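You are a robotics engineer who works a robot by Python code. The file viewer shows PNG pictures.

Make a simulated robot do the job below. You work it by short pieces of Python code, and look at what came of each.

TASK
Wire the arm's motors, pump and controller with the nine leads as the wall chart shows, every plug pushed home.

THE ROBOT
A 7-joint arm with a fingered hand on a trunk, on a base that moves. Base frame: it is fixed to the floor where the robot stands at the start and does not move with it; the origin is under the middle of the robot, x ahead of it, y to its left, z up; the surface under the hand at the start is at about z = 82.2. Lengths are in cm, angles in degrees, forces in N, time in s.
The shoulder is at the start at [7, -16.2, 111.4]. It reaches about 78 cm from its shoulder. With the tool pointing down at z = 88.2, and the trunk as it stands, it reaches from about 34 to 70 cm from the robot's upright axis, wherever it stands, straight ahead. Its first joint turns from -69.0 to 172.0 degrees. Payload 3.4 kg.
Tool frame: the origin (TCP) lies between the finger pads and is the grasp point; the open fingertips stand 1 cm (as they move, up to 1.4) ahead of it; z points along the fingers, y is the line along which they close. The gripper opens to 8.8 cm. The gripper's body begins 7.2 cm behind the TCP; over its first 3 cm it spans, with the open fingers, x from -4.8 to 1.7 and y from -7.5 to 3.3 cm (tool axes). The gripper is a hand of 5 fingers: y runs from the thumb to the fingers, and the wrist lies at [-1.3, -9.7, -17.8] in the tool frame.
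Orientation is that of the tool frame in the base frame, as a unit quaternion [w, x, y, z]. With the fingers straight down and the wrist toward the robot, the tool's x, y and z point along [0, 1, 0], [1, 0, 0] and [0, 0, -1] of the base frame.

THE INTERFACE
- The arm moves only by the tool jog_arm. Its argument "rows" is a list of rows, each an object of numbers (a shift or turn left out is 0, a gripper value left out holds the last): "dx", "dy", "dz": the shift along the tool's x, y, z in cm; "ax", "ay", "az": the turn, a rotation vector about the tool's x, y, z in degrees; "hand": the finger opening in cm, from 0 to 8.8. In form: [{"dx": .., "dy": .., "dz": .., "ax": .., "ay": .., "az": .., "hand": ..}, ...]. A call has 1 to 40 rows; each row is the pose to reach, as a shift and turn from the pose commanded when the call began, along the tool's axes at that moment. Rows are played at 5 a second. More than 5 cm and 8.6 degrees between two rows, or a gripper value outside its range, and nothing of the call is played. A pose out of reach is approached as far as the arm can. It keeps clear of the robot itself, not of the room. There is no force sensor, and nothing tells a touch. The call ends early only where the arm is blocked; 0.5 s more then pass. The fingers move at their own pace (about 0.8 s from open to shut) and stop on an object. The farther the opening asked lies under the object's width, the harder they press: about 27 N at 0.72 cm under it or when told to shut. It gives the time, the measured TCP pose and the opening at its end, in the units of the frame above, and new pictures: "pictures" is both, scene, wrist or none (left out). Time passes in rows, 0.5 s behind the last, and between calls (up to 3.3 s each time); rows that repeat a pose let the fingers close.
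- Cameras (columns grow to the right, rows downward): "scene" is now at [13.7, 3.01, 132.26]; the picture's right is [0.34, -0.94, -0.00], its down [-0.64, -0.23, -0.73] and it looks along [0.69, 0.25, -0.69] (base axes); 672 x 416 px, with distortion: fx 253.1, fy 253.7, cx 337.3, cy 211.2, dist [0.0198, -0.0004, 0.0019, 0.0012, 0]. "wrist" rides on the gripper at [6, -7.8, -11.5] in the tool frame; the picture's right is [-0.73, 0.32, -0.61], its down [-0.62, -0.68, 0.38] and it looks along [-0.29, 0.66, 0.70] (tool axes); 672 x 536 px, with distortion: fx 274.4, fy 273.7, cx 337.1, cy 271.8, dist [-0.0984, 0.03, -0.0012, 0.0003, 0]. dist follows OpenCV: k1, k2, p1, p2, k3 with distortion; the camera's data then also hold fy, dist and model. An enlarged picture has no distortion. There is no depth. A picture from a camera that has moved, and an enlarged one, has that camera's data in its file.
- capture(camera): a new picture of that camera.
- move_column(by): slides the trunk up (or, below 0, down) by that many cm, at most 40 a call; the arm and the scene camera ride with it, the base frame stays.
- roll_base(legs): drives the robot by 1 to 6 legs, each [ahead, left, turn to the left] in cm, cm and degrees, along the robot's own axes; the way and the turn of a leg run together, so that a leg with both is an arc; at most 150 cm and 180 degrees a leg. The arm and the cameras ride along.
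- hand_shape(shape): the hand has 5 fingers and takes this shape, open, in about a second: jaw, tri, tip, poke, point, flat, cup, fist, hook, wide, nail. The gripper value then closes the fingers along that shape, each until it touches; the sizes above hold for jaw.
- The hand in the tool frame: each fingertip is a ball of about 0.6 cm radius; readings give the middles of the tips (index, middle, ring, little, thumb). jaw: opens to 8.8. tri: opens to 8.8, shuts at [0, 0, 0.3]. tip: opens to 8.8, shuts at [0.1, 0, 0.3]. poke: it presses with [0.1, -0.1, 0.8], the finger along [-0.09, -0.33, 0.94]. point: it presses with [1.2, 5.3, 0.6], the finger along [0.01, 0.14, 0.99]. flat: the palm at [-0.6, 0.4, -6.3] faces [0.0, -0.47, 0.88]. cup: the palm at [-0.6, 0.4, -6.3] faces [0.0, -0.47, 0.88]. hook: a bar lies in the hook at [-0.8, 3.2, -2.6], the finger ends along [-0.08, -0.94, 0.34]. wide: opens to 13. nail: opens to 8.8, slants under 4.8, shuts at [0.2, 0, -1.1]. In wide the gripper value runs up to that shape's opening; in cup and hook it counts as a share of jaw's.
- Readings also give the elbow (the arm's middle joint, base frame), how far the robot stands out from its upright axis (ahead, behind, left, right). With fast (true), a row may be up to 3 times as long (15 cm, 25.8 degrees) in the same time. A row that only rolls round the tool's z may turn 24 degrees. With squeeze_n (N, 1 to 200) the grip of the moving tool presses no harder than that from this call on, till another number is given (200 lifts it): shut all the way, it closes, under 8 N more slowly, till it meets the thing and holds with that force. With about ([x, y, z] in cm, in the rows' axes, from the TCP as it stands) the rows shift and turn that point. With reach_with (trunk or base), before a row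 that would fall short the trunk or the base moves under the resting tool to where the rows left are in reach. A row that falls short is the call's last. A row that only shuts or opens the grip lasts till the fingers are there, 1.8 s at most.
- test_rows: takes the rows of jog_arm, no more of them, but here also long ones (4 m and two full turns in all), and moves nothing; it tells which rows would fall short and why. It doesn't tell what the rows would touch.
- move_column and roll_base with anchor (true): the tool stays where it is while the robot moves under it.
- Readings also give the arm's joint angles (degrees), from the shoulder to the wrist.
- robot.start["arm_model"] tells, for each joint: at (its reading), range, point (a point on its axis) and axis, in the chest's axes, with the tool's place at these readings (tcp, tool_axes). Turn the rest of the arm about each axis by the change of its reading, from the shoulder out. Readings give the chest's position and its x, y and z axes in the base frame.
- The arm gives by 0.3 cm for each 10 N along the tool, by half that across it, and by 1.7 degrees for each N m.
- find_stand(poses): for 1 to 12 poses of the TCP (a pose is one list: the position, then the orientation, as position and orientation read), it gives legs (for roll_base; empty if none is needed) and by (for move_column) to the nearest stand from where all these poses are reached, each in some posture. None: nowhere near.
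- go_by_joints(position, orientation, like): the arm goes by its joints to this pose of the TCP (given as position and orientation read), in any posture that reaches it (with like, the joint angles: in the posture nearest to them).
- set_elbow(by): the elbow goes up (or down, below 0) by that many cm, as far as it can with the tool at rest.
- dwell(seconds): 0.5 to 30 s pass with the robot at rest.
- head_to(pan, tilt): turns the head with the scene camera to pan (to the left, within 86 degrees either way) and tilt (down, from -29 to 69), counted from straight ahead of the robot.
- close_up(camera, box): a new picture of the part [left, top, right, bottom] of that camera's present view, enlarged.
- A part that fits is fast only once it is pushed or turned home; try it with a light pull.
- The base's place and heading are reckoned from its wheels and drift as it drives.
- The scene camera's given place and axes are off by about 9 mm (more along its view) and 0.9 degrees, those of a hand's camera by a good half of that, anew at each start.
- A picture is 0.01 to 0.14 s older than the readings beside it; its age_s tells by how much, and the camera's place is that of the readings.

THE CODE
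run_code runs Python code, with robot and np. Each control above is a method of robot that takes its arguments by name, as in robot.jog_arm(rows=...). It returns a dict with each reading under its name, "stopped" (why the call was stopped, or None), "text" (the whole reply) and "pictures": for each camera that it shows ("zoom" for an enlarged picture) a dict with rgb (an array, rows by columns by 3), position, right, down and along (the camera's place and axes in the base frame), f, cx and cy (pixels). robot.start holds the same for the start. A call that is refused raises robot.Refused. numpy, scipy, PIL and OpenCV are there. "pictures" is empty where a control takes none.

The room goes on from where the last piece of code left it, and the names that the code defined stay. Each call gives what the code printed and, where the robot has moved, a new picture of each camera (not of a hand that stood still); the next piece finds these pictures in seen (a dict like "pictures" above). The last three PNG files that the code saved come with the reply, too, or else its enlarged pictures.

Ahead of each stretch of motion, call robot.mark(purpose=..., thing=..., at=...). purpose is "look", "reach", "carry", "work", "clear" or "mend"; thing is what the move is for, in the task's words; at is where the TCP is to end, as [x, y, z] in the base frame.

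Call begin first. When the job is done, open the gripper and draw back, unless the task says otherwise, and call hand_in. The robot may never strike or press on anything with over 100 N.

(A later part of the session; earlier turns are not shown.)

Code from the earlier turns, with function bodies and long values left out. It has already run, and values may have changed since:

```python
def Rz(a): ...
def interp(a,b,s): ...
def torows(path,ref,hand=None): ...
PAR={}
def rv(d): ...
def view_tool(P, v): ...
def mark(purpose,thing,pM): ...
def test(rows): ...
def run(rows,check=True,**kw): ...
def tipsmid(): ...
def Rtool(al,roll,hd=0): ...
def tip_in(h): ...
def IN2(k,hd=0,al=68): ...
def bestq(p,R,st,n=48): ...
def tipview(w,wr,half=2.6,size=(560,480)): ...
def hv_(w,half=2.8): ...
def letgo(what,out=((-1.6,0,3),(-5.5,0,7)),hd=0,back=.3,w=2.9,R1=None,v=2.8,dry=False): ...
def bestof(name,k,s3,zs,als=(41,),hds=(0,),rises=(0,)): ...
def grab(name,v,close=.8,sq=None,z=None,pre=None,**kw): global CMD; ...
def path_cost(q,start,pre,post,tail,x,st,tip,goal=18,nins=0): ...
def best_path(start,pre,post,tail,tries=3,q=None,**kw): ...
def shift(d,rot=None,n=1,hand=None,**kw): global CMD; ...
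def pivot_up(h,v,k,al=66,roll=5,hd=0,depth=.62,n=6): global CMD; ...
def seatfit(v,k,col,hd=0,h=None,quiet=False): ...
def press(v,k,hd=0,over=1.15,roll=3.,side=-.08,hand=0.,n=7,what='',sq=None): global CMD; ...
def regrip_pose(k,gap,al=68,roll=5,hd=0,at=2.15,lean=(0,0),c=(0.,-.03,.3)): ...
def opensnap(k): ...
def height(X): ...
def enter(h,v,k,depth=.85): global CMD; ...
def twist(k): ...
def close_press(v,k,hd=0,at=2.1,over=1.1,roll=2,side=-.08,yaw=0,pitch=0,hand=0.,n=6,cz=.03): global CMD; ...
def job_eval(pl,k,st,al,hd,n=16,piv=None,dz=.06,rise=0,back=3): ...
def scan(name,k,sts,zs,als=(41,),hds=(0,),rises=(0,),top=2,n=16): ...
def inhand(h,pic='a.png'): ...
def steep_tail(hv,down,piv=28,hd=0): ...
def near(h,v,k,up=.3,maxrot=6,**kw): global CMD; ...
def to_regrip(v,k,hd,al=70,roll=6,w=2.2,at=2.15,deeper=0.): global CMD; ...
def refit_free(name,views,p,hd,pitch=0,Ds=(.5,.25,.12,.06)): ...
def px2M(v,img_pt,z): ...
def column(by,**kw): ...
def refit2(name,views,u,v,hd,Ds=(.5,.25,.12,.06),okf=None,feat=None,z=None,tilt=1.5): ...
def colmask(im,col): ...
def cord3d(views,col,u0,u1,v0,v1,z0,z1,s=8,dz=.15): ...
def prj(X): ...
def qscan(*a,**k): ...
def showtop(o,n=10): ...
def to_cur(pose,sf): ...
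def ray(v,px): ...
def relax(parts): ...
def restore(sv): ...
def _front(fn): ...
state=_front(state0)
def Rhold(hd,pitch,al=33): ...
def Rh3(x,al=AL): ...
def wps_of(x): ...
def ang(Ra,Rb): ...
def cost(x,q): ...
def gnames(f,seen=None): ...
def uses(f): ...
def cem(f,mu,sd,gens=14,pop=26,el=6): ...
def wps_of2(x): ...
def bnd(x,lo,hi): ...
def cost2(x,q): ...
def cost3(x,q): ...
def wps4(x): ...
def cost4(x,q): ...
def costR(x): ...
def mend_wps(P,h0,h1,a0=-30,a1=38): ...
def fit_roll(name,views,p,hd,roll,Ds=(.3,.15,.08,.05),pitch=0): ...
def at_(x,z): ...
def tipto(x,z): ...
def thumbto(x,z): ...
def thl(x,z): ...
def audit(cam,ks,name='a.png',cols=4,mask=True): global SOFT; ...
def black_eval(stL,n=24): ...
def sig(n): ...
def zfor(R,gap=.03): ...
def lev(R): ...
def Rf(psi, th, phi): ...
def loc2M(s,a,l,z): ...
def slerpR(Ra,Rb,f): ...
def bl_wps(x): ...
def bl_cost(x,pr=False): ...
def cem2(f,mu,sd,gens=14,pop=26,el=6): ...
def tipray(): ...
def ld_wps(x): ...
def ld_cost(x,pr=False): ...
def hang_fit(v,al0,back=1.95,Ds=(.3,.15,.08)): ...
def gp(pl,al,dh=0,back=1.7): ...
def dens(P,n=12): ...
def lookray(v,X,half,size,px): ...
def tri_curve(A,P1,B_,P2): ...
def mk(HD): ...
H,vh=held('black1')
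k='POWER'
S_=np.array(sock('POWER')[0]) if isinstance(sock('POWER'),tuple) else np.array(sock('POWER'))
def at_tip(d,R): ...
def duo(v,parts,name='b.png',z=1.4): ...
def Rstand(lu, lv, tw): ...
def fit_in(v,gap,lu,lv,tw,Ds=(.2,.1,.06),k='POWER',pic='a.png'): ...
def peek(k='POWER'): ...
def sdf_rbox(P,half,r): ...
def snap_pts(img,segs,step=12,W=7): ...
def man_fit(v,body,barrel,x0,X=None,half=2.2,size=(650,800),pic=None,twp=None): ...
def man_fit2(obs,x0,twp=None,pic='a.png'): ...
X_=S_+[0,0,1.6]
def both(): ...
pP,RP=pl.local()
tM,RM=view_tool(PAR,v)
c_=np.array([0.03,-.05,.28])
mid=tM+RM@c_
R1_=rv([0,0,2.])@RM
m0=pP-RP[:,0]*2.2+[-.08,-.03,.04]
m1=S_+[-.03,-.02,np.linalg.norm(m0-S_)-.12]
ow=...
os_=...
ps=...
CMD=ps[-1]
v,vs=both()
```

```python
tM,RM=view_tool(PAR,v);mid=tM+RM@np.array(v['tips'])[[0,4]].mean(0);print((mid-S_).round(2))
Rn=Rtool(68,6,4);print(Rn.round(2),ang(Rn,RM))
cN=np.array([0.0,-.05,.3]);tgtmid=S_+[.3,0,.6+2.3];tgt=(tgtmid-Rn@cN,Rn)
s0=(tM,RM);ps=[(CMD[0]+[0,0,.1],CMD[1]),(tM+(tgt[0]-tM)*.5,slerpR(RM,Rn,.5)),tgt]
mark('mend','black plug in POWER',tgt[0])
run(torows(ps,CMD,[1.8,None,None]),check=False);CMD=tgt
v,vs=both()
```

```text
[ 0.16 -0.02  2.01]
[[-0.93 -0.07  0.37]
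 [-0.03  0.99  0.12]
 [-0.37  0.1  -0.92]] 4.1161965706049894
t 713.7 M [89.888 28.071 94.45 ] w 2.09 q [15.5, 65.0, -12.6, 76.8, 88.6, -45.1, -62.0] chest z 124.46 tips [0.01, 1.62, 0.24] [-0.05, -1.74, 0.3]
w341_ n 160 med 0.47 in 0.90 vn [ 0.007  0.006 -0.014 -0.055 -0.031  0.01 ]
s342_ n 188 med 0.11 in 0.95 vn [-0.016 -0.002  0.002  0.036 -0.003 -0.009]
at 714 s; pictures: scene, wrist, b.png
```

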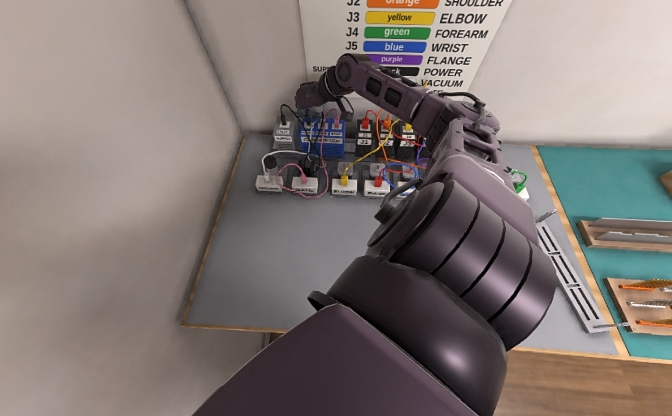

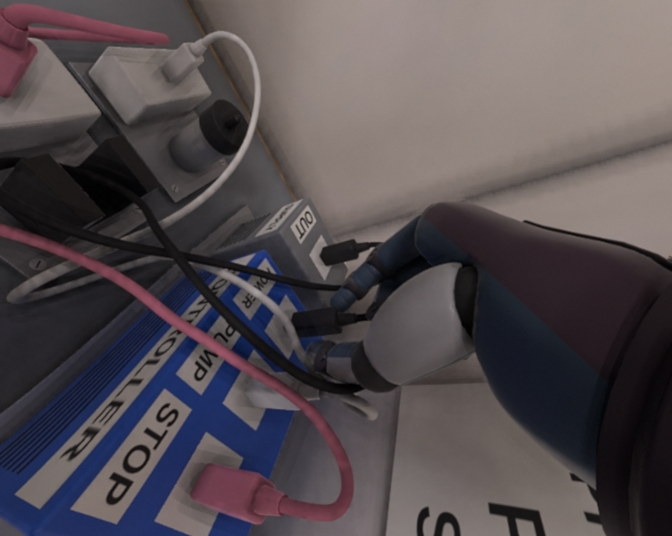

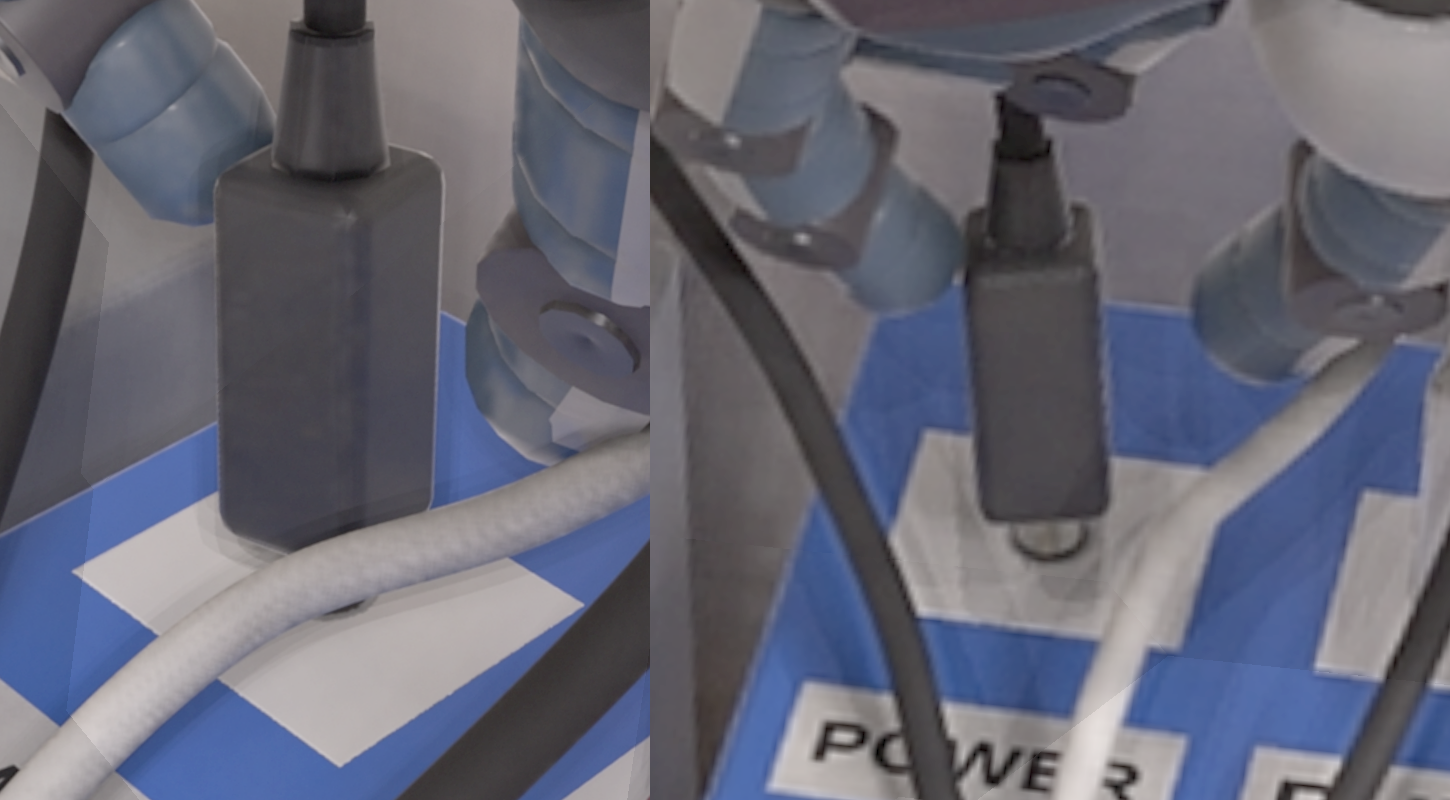

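```python
ow=(v,X_,2.2,(650,800),[((215,240),(220,510),0),((228,172),(265,150),0),((240,536),(280,552),0),((444,185),(434,495),0),((398,146),(425,152),0)],[],.012)
os_=(vs,X_,3.5,(800,800),[((316,320),(327,495),0),((345,521),(440,521),0),((449,230),(462,490),0),((422,202),(434,204),0)],[],.025)
x,pl=man_fit2([ow,os_],[.55,-3,-4,3],twp=3)
v0=state(H,k,3,v=opensnap(k));print(twist(k))
```

```text
gap 0.41 lean -4.6 -4.2 twist 19.1 [0.1 0.1] sd [0.01 0.56 0.49 0.54] rms 2.09 idx [-2.8  -1.19 -0.16] thumb [-2.19  2.03  0.58]
w343_ n 135 med 0.40 in 0.86 vn [ 0.008  0.005 -0.016 -0.054 -0.037 -0.007]
POWER: gap 0.482 off [0.014 0.001] lean [-1.9 -1.4] points 50
fingers at [-2.45  0.26 -0.11] defl [-0.02 -0.13 -0.01] w 2.09 [0.01, 1.62, 0.24] [-0.05, -1.74, 0.3]
21.050810062673857
at 714 s; pictures: a.png
```

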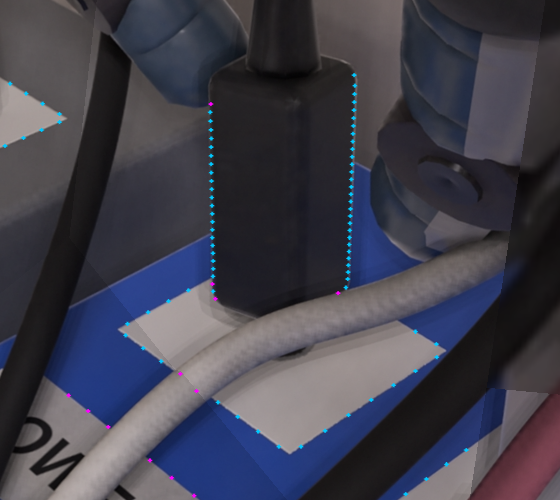

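```python
tM,RM=view_tool(PAR,v0);c_=np.array([0.02,-.05,.28]);Rn=Rtool(69,6,13)
m0=S_+[.16,.10,.47+2.3]
ps=[(m0-Rn@c_,Rn)];ps=[interp((tM,RM),ps[0],.55)]+ps*2;hs=[None,None,0.0]
tot=1.85
for f in (.25,.5,.75,1,1,.72):
    m=m0+np.array([-.1,-.17,0])*min(1,f*1.6)+[0,0,-tot*f];R=rv(Rz(np.radians(13))[:,0]*2*f)@Rn;ps.append((m-R@c_,R));hs.append(None)
rows=torows(ps,(tM,RM),hs);print(test(rows))
mark('work','press black plug home in POWER',ps[-2][0])
run(rows,squeeze_n=200);CMD=ps[-1]
v,vs=both();print((view_tool(PAR,v)[0]-CMD[0]).round(2))
```

```text
every row is in reach
t 717.1 M [89.646 28.232 93.55 ] w 0.64 q [19.7, 61.1, -11.2, 67.9, 97.0, -53.7, -80.0] chest z 124.47 tips [0.06, 1.14, 0.29] [-0.67, -0.53, -0.03]
w344_ n 141 med 0.49 in 0.87 vn [-0.001 -0.045  0.026  0.01  -0.004 -0.019]
s345_ n 183 med 0.11 in 0.97 vn [-0.018 -0.001  0.004  0.044  0.004 -0.013]
[-0.1   0.05  0.63]
at 717 s; pictures: scene, wrist, b.png
```

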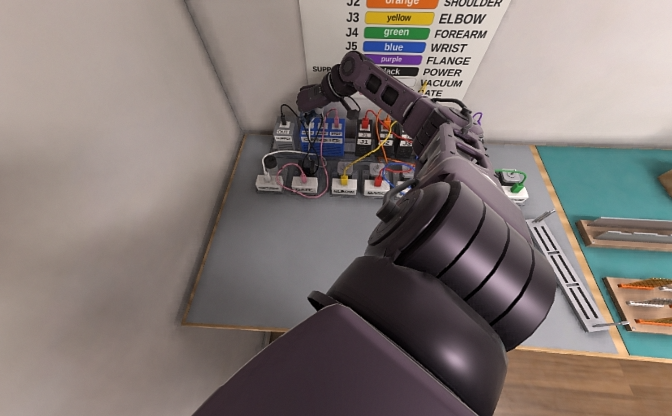

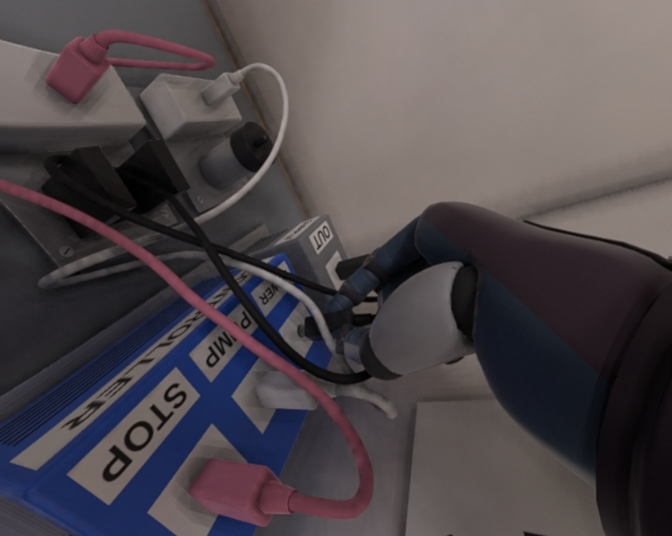

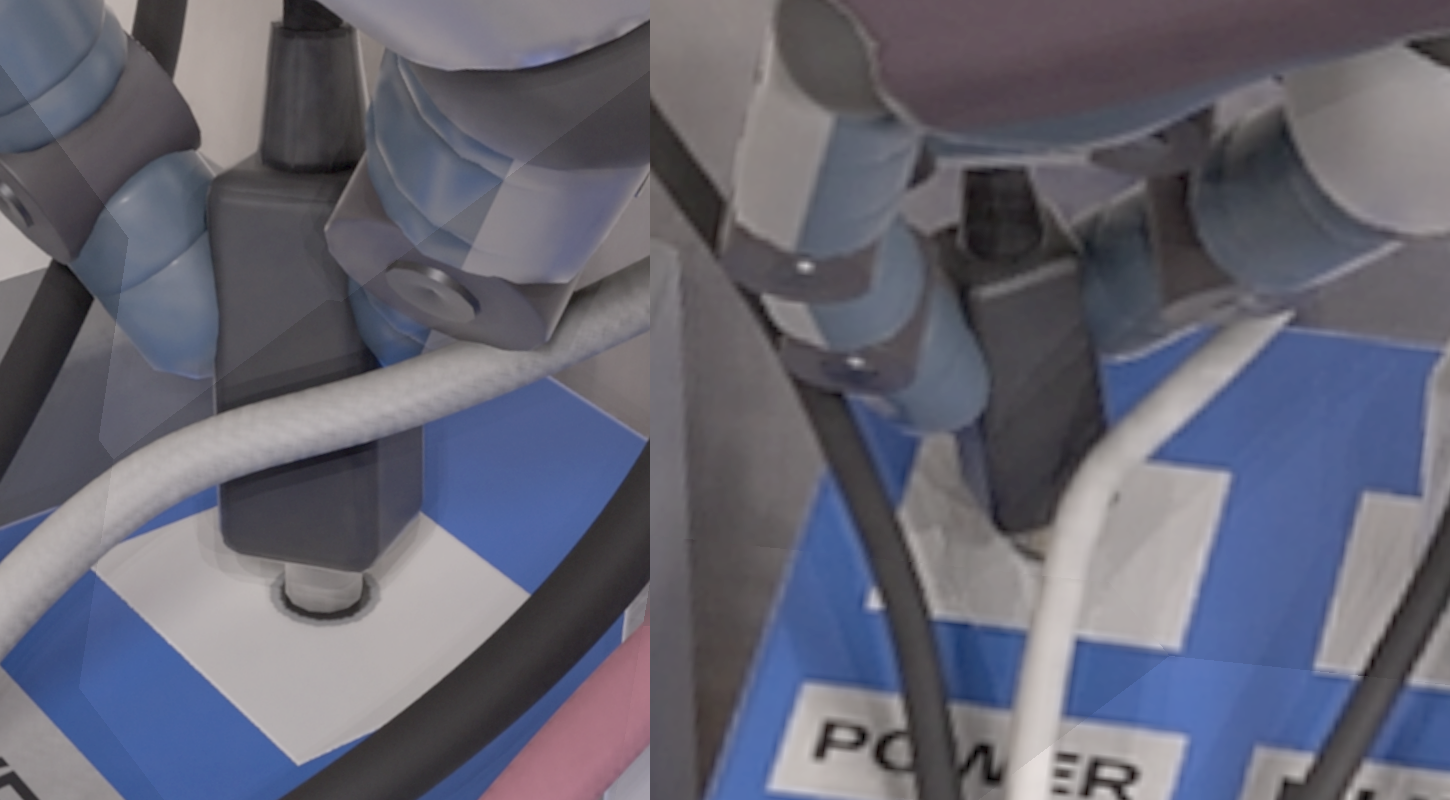

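```python
ow=(v,X_,2.2,(650,800),[((217,378),(218,400),0),((219,495),(221,535),0),((240,554),(365,570),0),((385,560),(415,525),0),((423,435),(422,505),0),((225,172),(255,155),0)],[((285,568),(286,590),0),((362,575),(362,592),0)],.012)
os_=(vs,X_,3.5,(800,800),[((436,360),(456,425),0),((306,440),(316,480),0),((355,531),(390,528),0),((392,198),(420,228),0)],[],.025)
x,pl=man_fit2([ow,os_],[.55,2,-12,32],twp=None)
tM,RM=view_tool(PAR,v);print([(tM+RM@np.array(v['tips'][i])-S_).round(2).tolist() for i in (0,4)])
```

```text
gap 0.38 lean -7.3 -10.1 twist 35.7 [0.   0.04] sd [0.01 0.93 0.91 0.93] rms 1.64 idx [-1.91 -0.92  0.12] thumb [-2.08  0.91  0.34]
[[-0.34, 1.13, 2.2], [0.6, -0.43, 2.53]]
at 717 s; pictures: a.png
```

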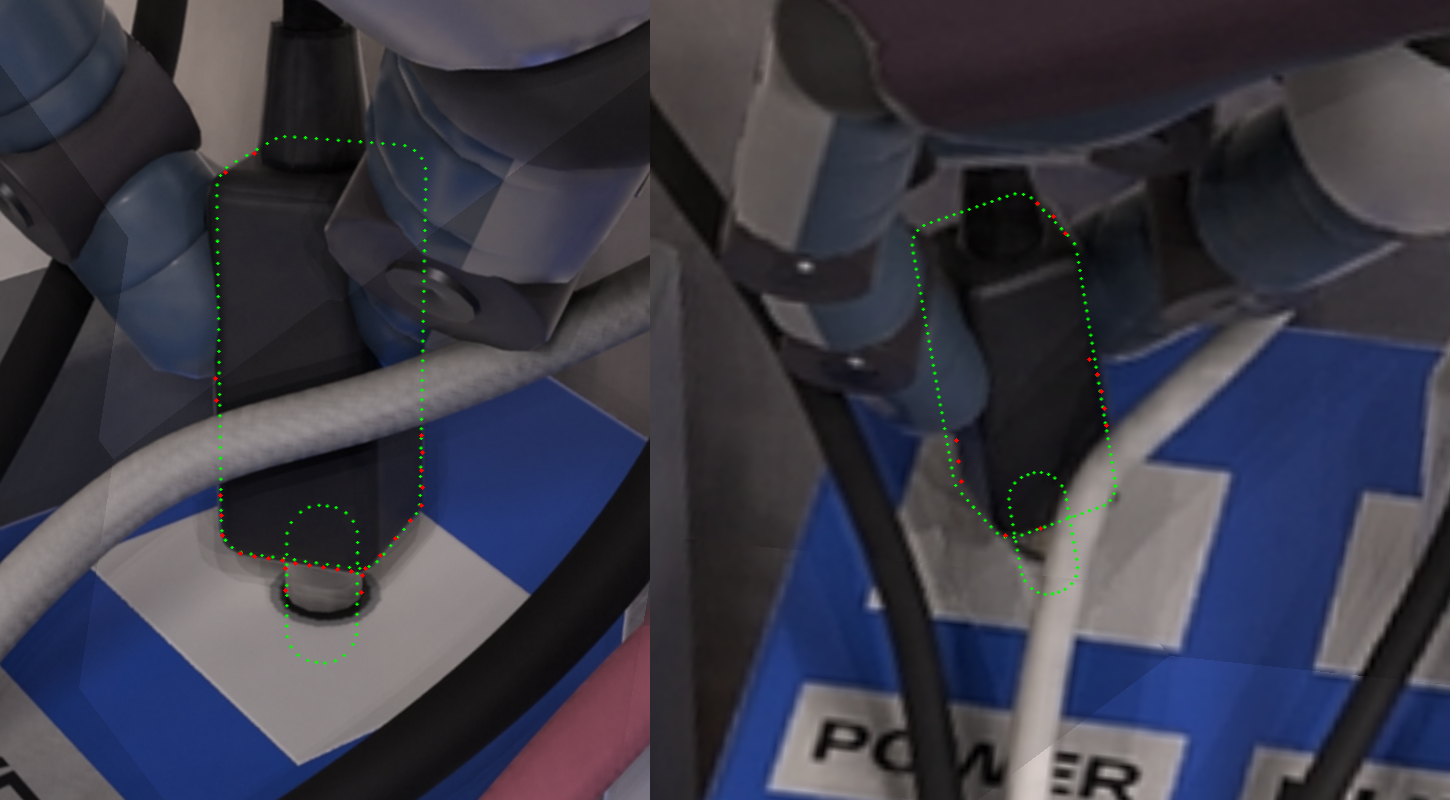

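```python
c_=np.array([-.3,.3,.15]);m0=CMD[0]+CMD[1]@c_;yx=Rz(np.radians(13))[:,1];ps=[]
for fl,dz in ((.4,.05),(.75,.15),(1,.3),(1.05,.5),(1.05,.7)):
    R=rv(yx*6*min(1,fl))@CMD[1];m=m0+np.array([-.3,-.5,0])*fl+[0,0,-dz];ps.append((m-R@c_,R))
rows=torows(ps,CMD);print(test(rows))
run(rows,check=False);CMD=ps[-1]
v,vs=both();print((view_tool(PAR,v)[0]-CMD[0]).round(2))
```

```text
every row is in reach
t 718.3 M [89.387 27.947 93.06 ] w 0.64 q [24.5, 59.7, -12.9, 61.4, 98.7, -60.4, -80.7] chest z 124.48 tips [0.15, 1.05, 0.29] [-1.06, -0.28, -0.14]
w346_ n 132 med 0.58 in 0.83 vn [-0.052  0.034 -0.035 -0.066  0.029 -0.069]
s347_ n 183 med 0.11 in 0.95 vn [-0.012 -0.002  0.     0.037 -0.002 -0.013]
[-0.06  0.28  0.81]
at 718 s; pictures: scene, wrist, b.png
```

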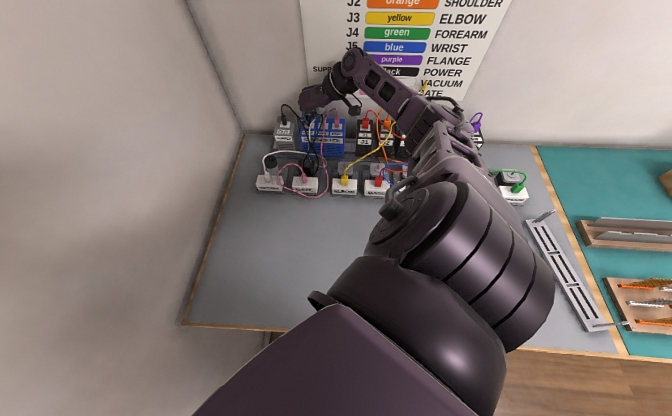

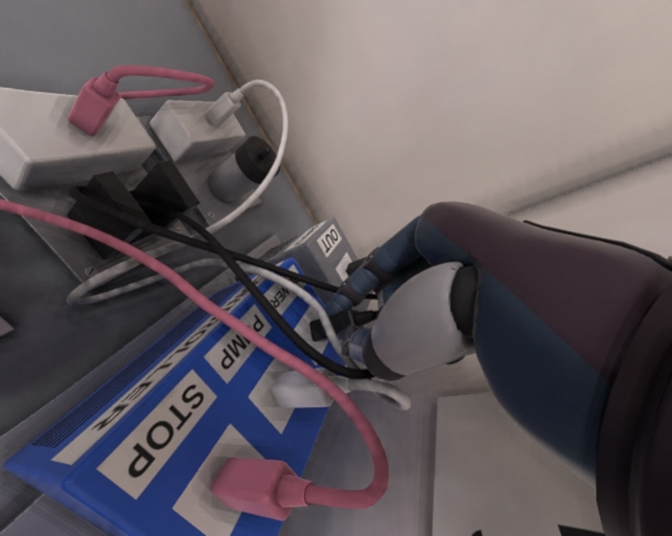

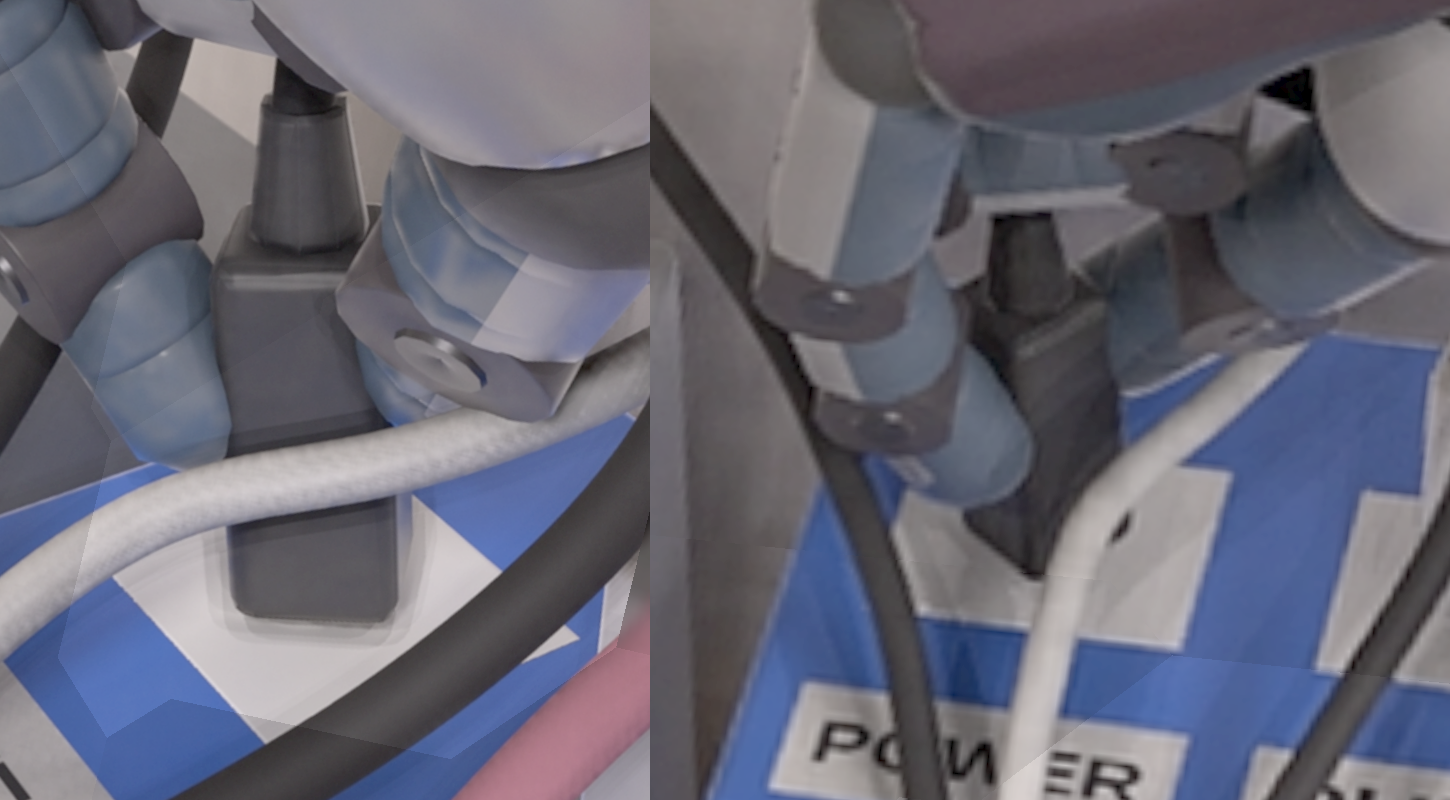

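```python
ow=(v,X_,2.2,(650,800),[((228,535),(232,598),0),((255,617),(380,622),0),((402,590),(410,535),0),((412,503),(412,520),0),((220,250),(238,215),0)],[],.012)
os_=(vs,X_,3.5,(800,800),[((322,525),(370,570),0),((466,538),(478,526),0),((470,405),(473,440),0)],[],.025)
x,pl=man_fit2([ow,os_],[0,-2,-4,52],twp=None)
tM,RM=view_tool(PAR,v);print([(tM+RM@np.array(v['tips'][i])-S_).round(2).tolist() for i in (0,4)])
```

```text
gap 0.03 lean -2.3 -5.6 twist 51.0 [-0.01  0.  ] sd [0.03 1.43 2.01 0.64] rms 1.78 idx [-1.69 -0.93  0.06] thumb [-2.17  0.85  0.17]
[[-0.7, 0.72, 1.69], [0.64, -0.44, 2.23]]
at 718 s; pictures: a.png
```

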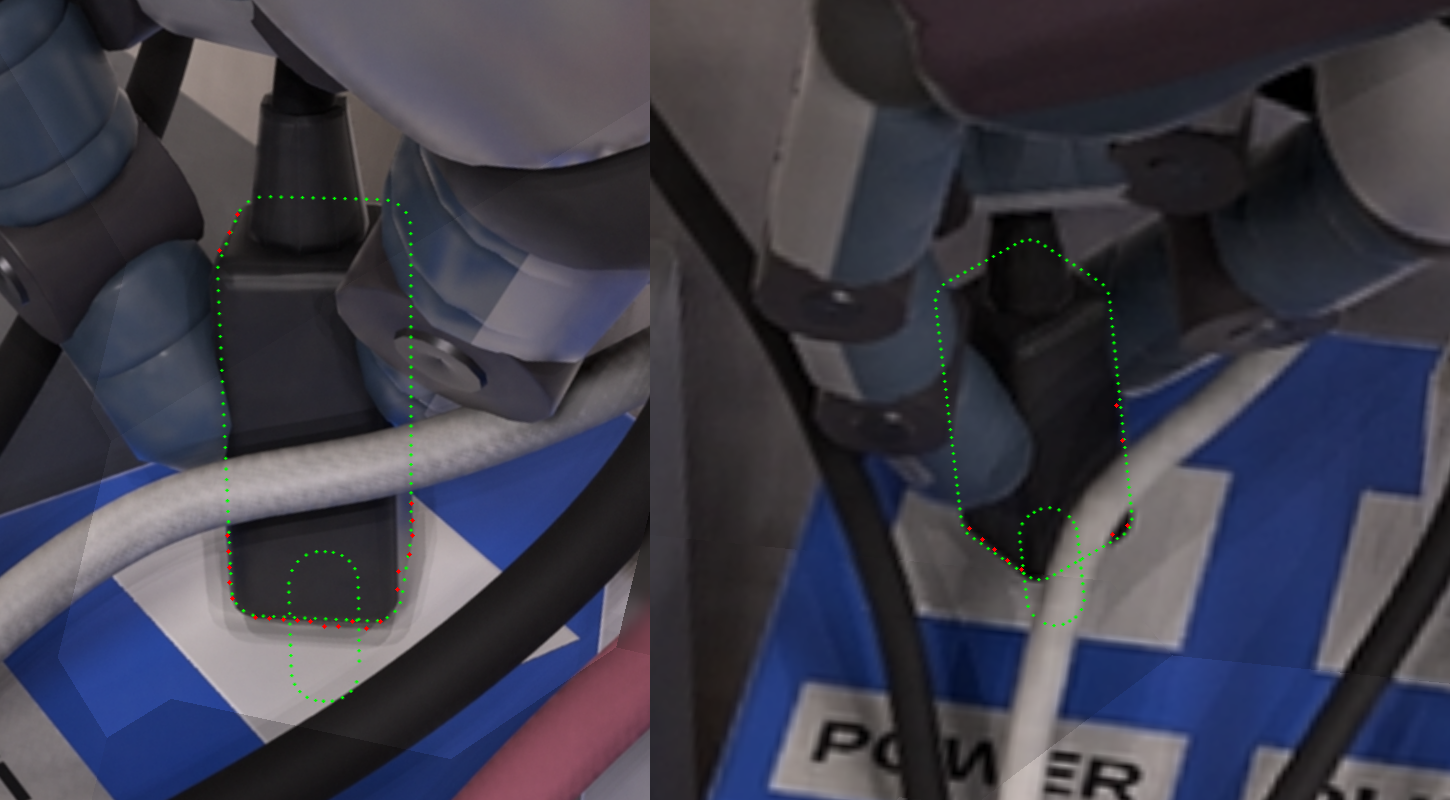

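```python
shift([-.08,-.24,-.08],n=2)
v,vs=both();print((view_tool(PAR,v)[0]-CMD[0]).round(2))
```

```text
t 719.0 M [89.33  27.965 93.08 ] w 0.64 q [24.0, 59.8, -12.6, 61.6, 99.0, -60.2, -80.9] chest z 124.48 tips [0.15, 1.05, 0.29] [-1.08, -0.3, -0.07]
w348_ n 136 med 0.62 in 0.86 vn [-0.025 -0.085 -0.018 -0.068  0.004 -0.026]
s349_ n 178 med 0.11 in 0.95 vn [-0.012 -0.001 -0.     0.039 -0.003 -0.017]
[-0.06  0.4   0.82]
at 719 s; pictures: scene, wrist, b.png
```

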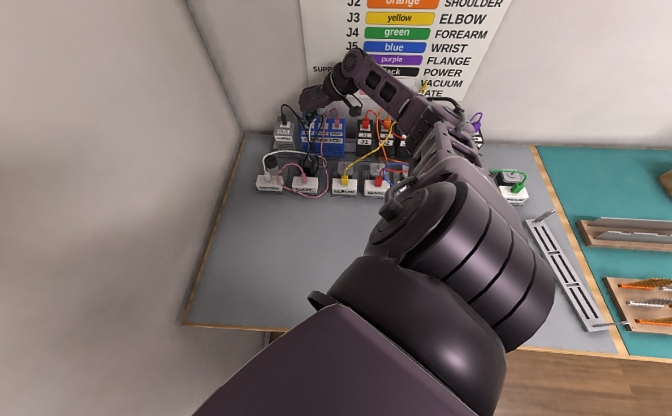

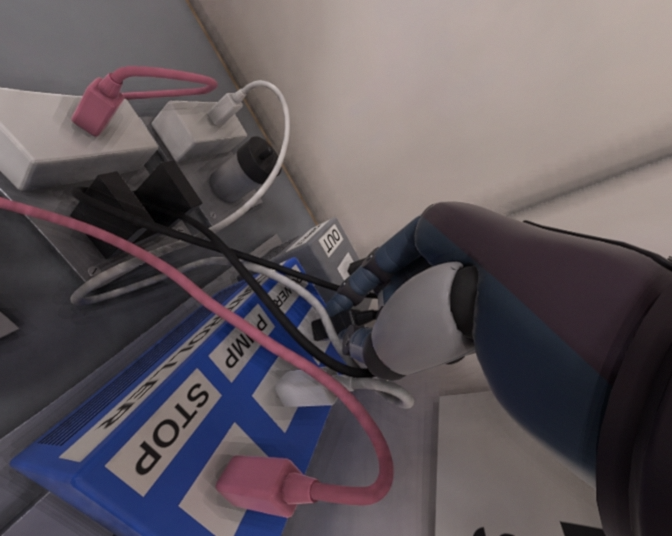

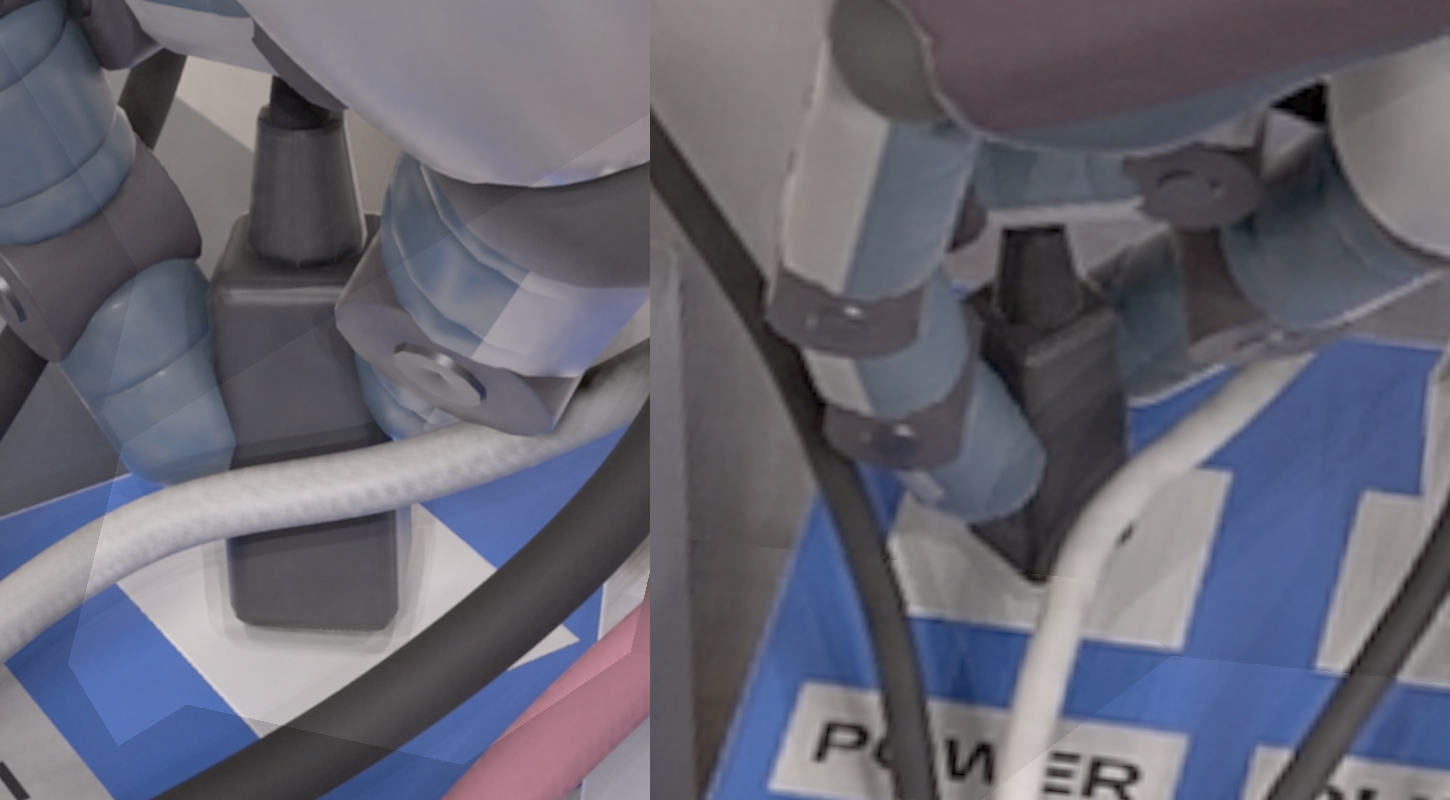

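```python
ow=(v,X_,2.2,(650,800),[((227,545),(231,605),0),((255,625),(380,629),0),((402,595),(409,545),0),((411,510),(411,528),0),((216,262),(235,224),0),((367,212),(378,213),0)],[],.012)
os_=(vs,X_,3.5,(800,800),[((325,533),(375,575),0),((476,420),(477,445),0)],[],.025)
x,pl=man_fit2([ow,os_],[0,-1,-3,52],twp=None)
```

```text
gap 0.06 lean 3.5 2.6 twist 51.5 [0.01 0.03] sd [0.02 0.63 0.83 0.66] rms 1.84 idx [-1.58 -0.94 -0.09] thumb [-2.01  0.87 -0.06]
at 719 s; pictures: a.png
```

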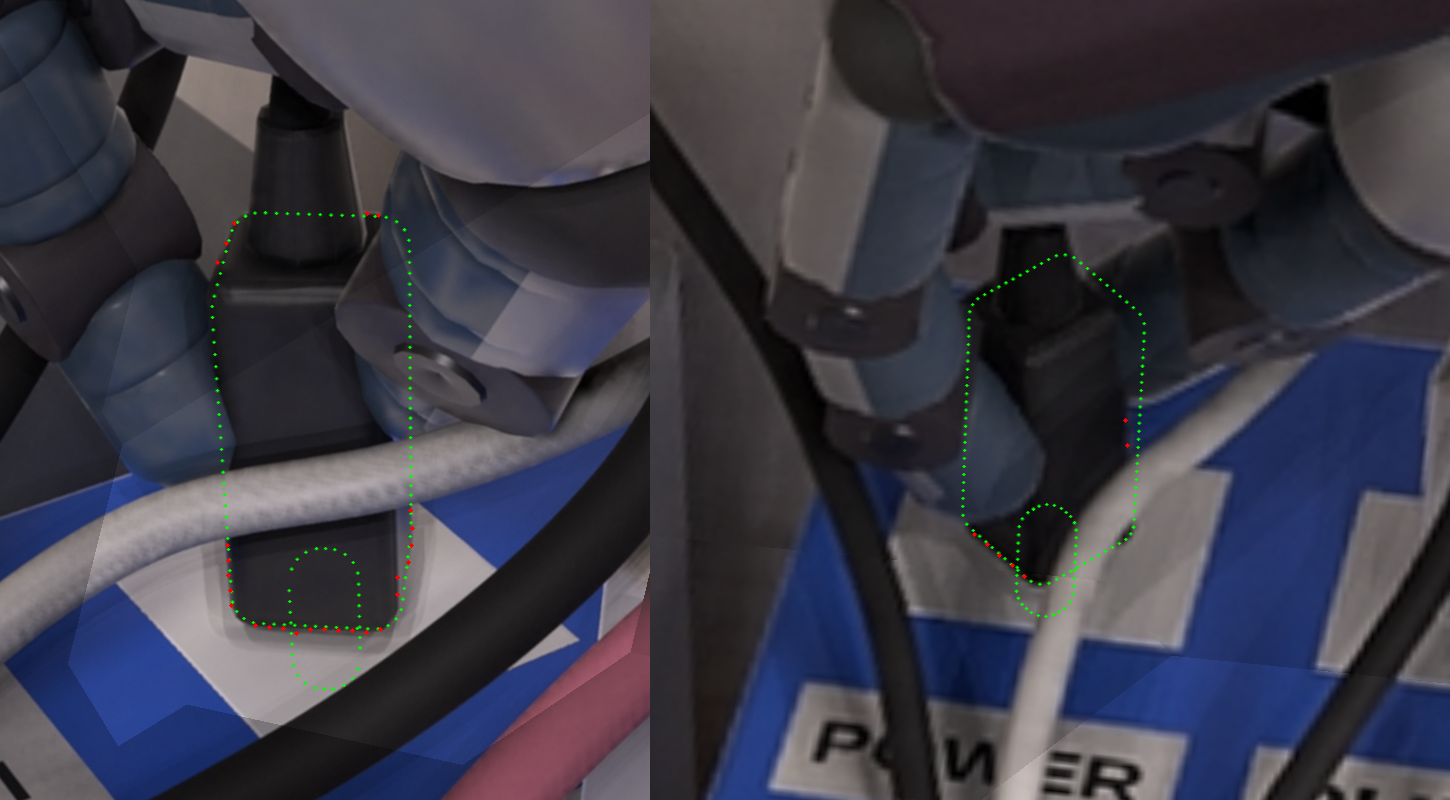

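```python
c_=np.array([0.02,-.05,.28]);mid=CMD[0]+CMD[1]@c_;print((mid-S_).round(2))
d=np.array([S_[0]-mid[0],S_[1]-mid[1],0])+[0,0,(1.82+.38)-(mid[2]-S_[2])];print(d)
mark('work','light pull on black plug in POWER',CMD[0]+d)
ps=[(CMD[0]+d*[fl,fl,fz],CMD[1]) for fl,fz in ((.25,.3),(.65,.6),(.95,.85),(1,1))]
run(torows(ps,CMD),check=False);CMD=ps[-1]
v,vs=both();print((view_tool(PAR,v)[0]-CMD[0]).round(2))
tM,RM=view_tool(PAR,v);print([(tM+RM@np.array(v['tips'][i])-S_).round(2).tolist() for i in (0,4)])
```

```text
[-0.36 -0.84  0.69]
[0.362 0.841 1.514]
t 720.3 M [89.635 28.33  93.2  ] w 0.53 q [26.5, 59.5, -14.1, 61.4, 97.1, -61.6, -78.9] chest z 124.48 tips [0.17, 0.8, 0.28] [-1.06, -0.49, -0.05]
w350_ n 147 med 0.38 in 0.83 vn [-0.099 -0.02   0.06  -0.087 -0.009 -0.01 ]
s351_ n 180 med 0.10 in 0.96 vn [-0.021 -0.003  0.005  0.045 -0.005 -0.018]
[-0.18  0.03 -0.41]
[[-0.51, 0.83, 1.86], [0.87, -0.26, 2.31]]
at 720 s; pictures: scene, wrist, b.png
```

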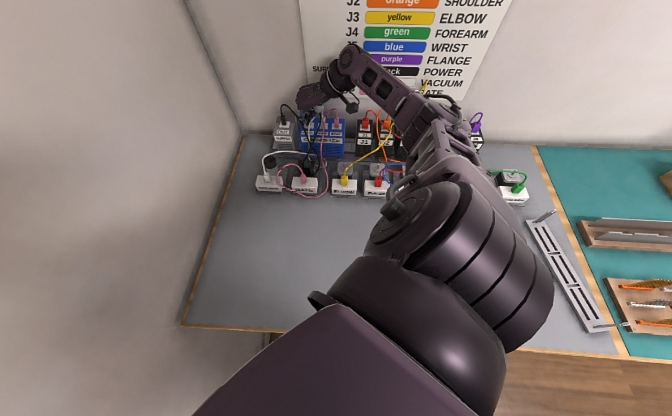

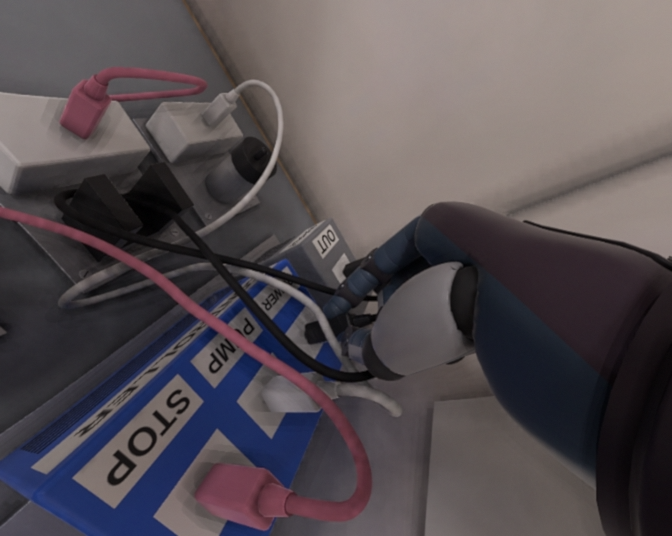

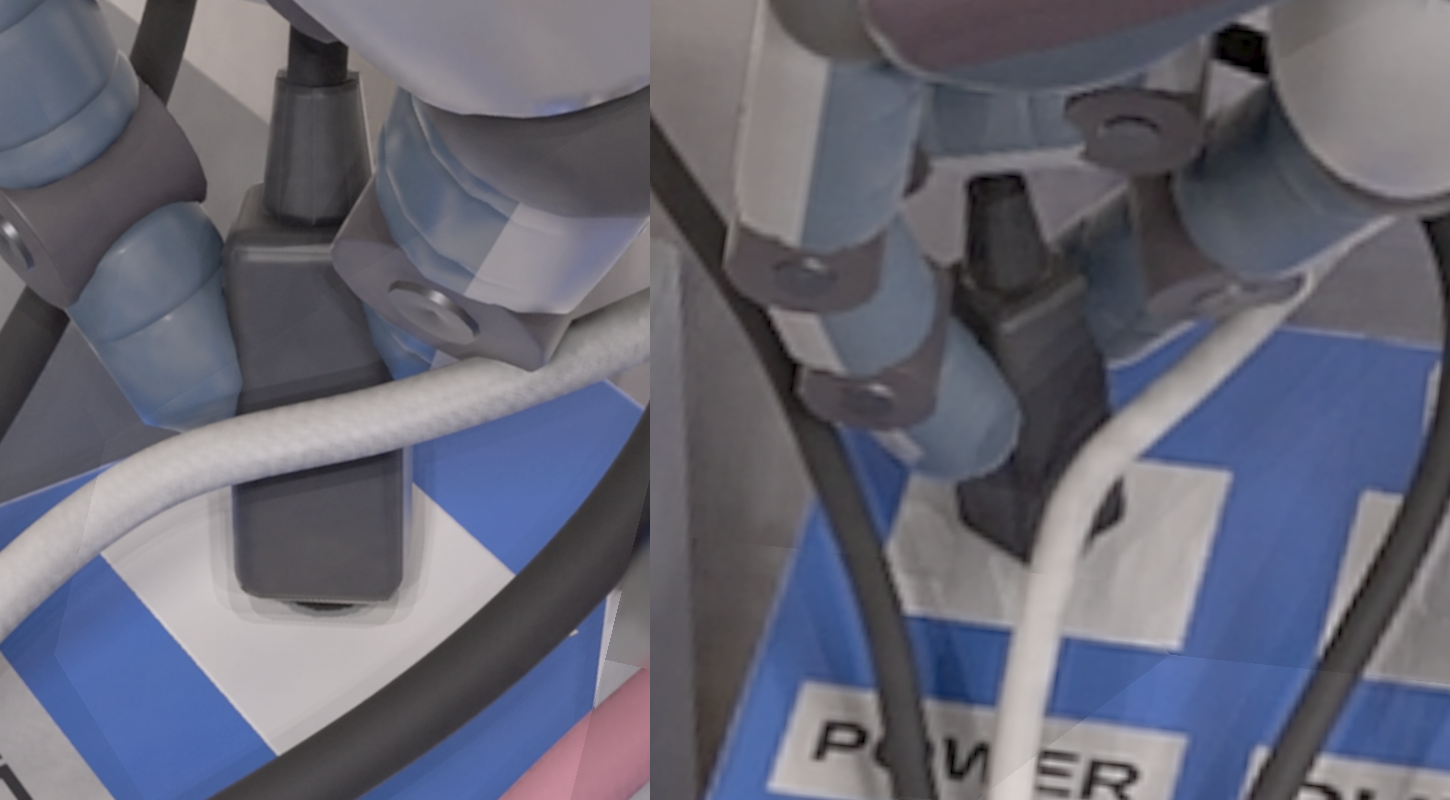

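```python
d2=-d+[-.03,-.18,-.2]
mark('work','press black plug home in POWER',CMD[0]+d2)
ps=[(CMD[0]+d2*[fl,fl,fz],CMD[1]) for fl,fz in ((.35,.25),(.65,.5),(.88,.75),(1,1))]
run(torows(ps,CMD),check=False);CMD=ps[-1]
v,vs=both();print((view_tool(PAR,v)[0]-CMD[0]).round(2))
tM,RM=view_tool(PAR,v);print([(tM+RM@np.array(v['tips'][i])-S_).round(2).tolist() for i in (0,4)])
```

```text
t 721.5 M [89.087 27.696 92.9  ] w 0.43 q [23.0, 59.8, -11.8, 61.9, 99.3, -60.2, -81.2] chest z 124.55 tips [0.2, 0.88, 0.34] [-1.32, -0.09, -0.23]
w352_ n 140 med 0.62 in 0.81 vn [ 0.004 -0.032  0.092 -0.019 -0.015 -0.062]
s353_ n 184 med 0.12 in 0.94 vn [-0.012  0.004 -0.001  0.048 -0.009 -0.002]
[-0.21  0.42  0.91]
[[-0.95, 0.28, 1.43], [0.57, -0.51, 2.22]]
at 722 s; pictures: scene, wrist, b.png
```

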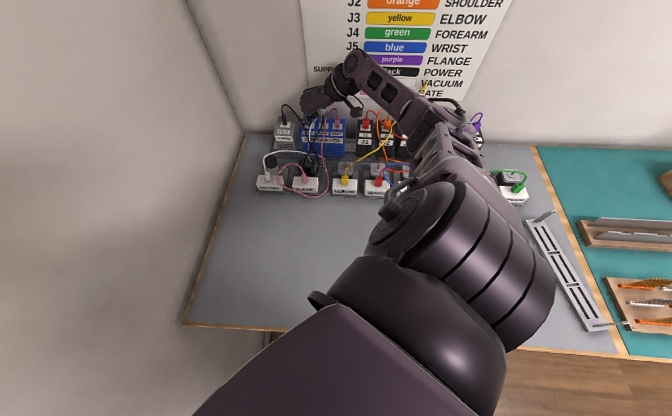

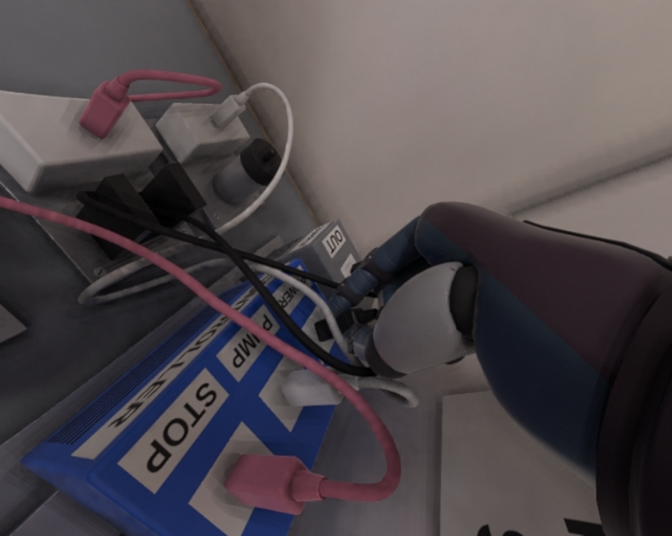

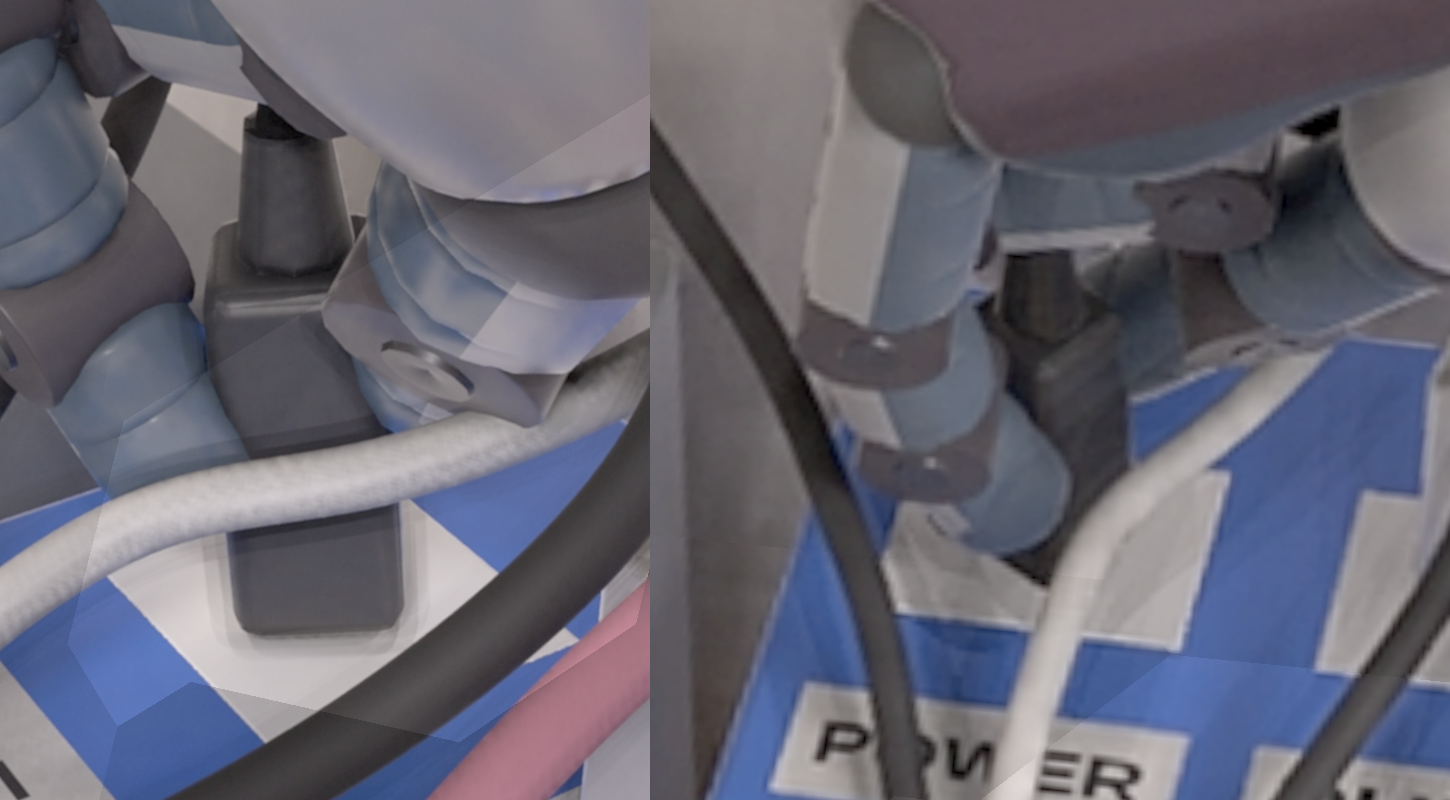

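```python
mid=CMD[0]+CMD[1]@c_;print((mid-S_).round(2))
d=np.array([S_[0]-mid[0],S_[1]-mid[1],0])+[0,0,2.15-(mid[2]-S_[2])]
ps=[(CMD[0]+d*[fl,fl,fz],CMD[1]) for fl,fz in ((.15,.2),(.35,.45),(.6,.62),(.9,.85),(1,1))]
run(torows(ps,CMD,[None,None,2.3,None,None]),check=False,squeeze_n=9);CMD=ps[-1]
v,vs=both();print((view_tool(PAR,v)[0]-CMD[0]).round(2))
```

```text
[-0.39 -1.02  0.49]
t 723.0 M [89.727 28.553 93.65 ] w 2.6 q [26.6, 59.6, -13.8, 61.8, 96.7, -61.5, -78.7] chest z 124.45 tips [-0.03, 1.81, 0.3] [0.32, -1.91, 0.18]
w354_ n 141 med 0.66 in 0.76 vn [-0.022 -0.047  0.03   0.007  0.014 -0.078]
s355_ n 181 med 0.13 in 0.95 vn [-0.017 -0.002  0.     0.034 -0.002 -0.016]
[0.01 0.23 0.01]
at 723 s; pictures: scene, wrist, b.png
```

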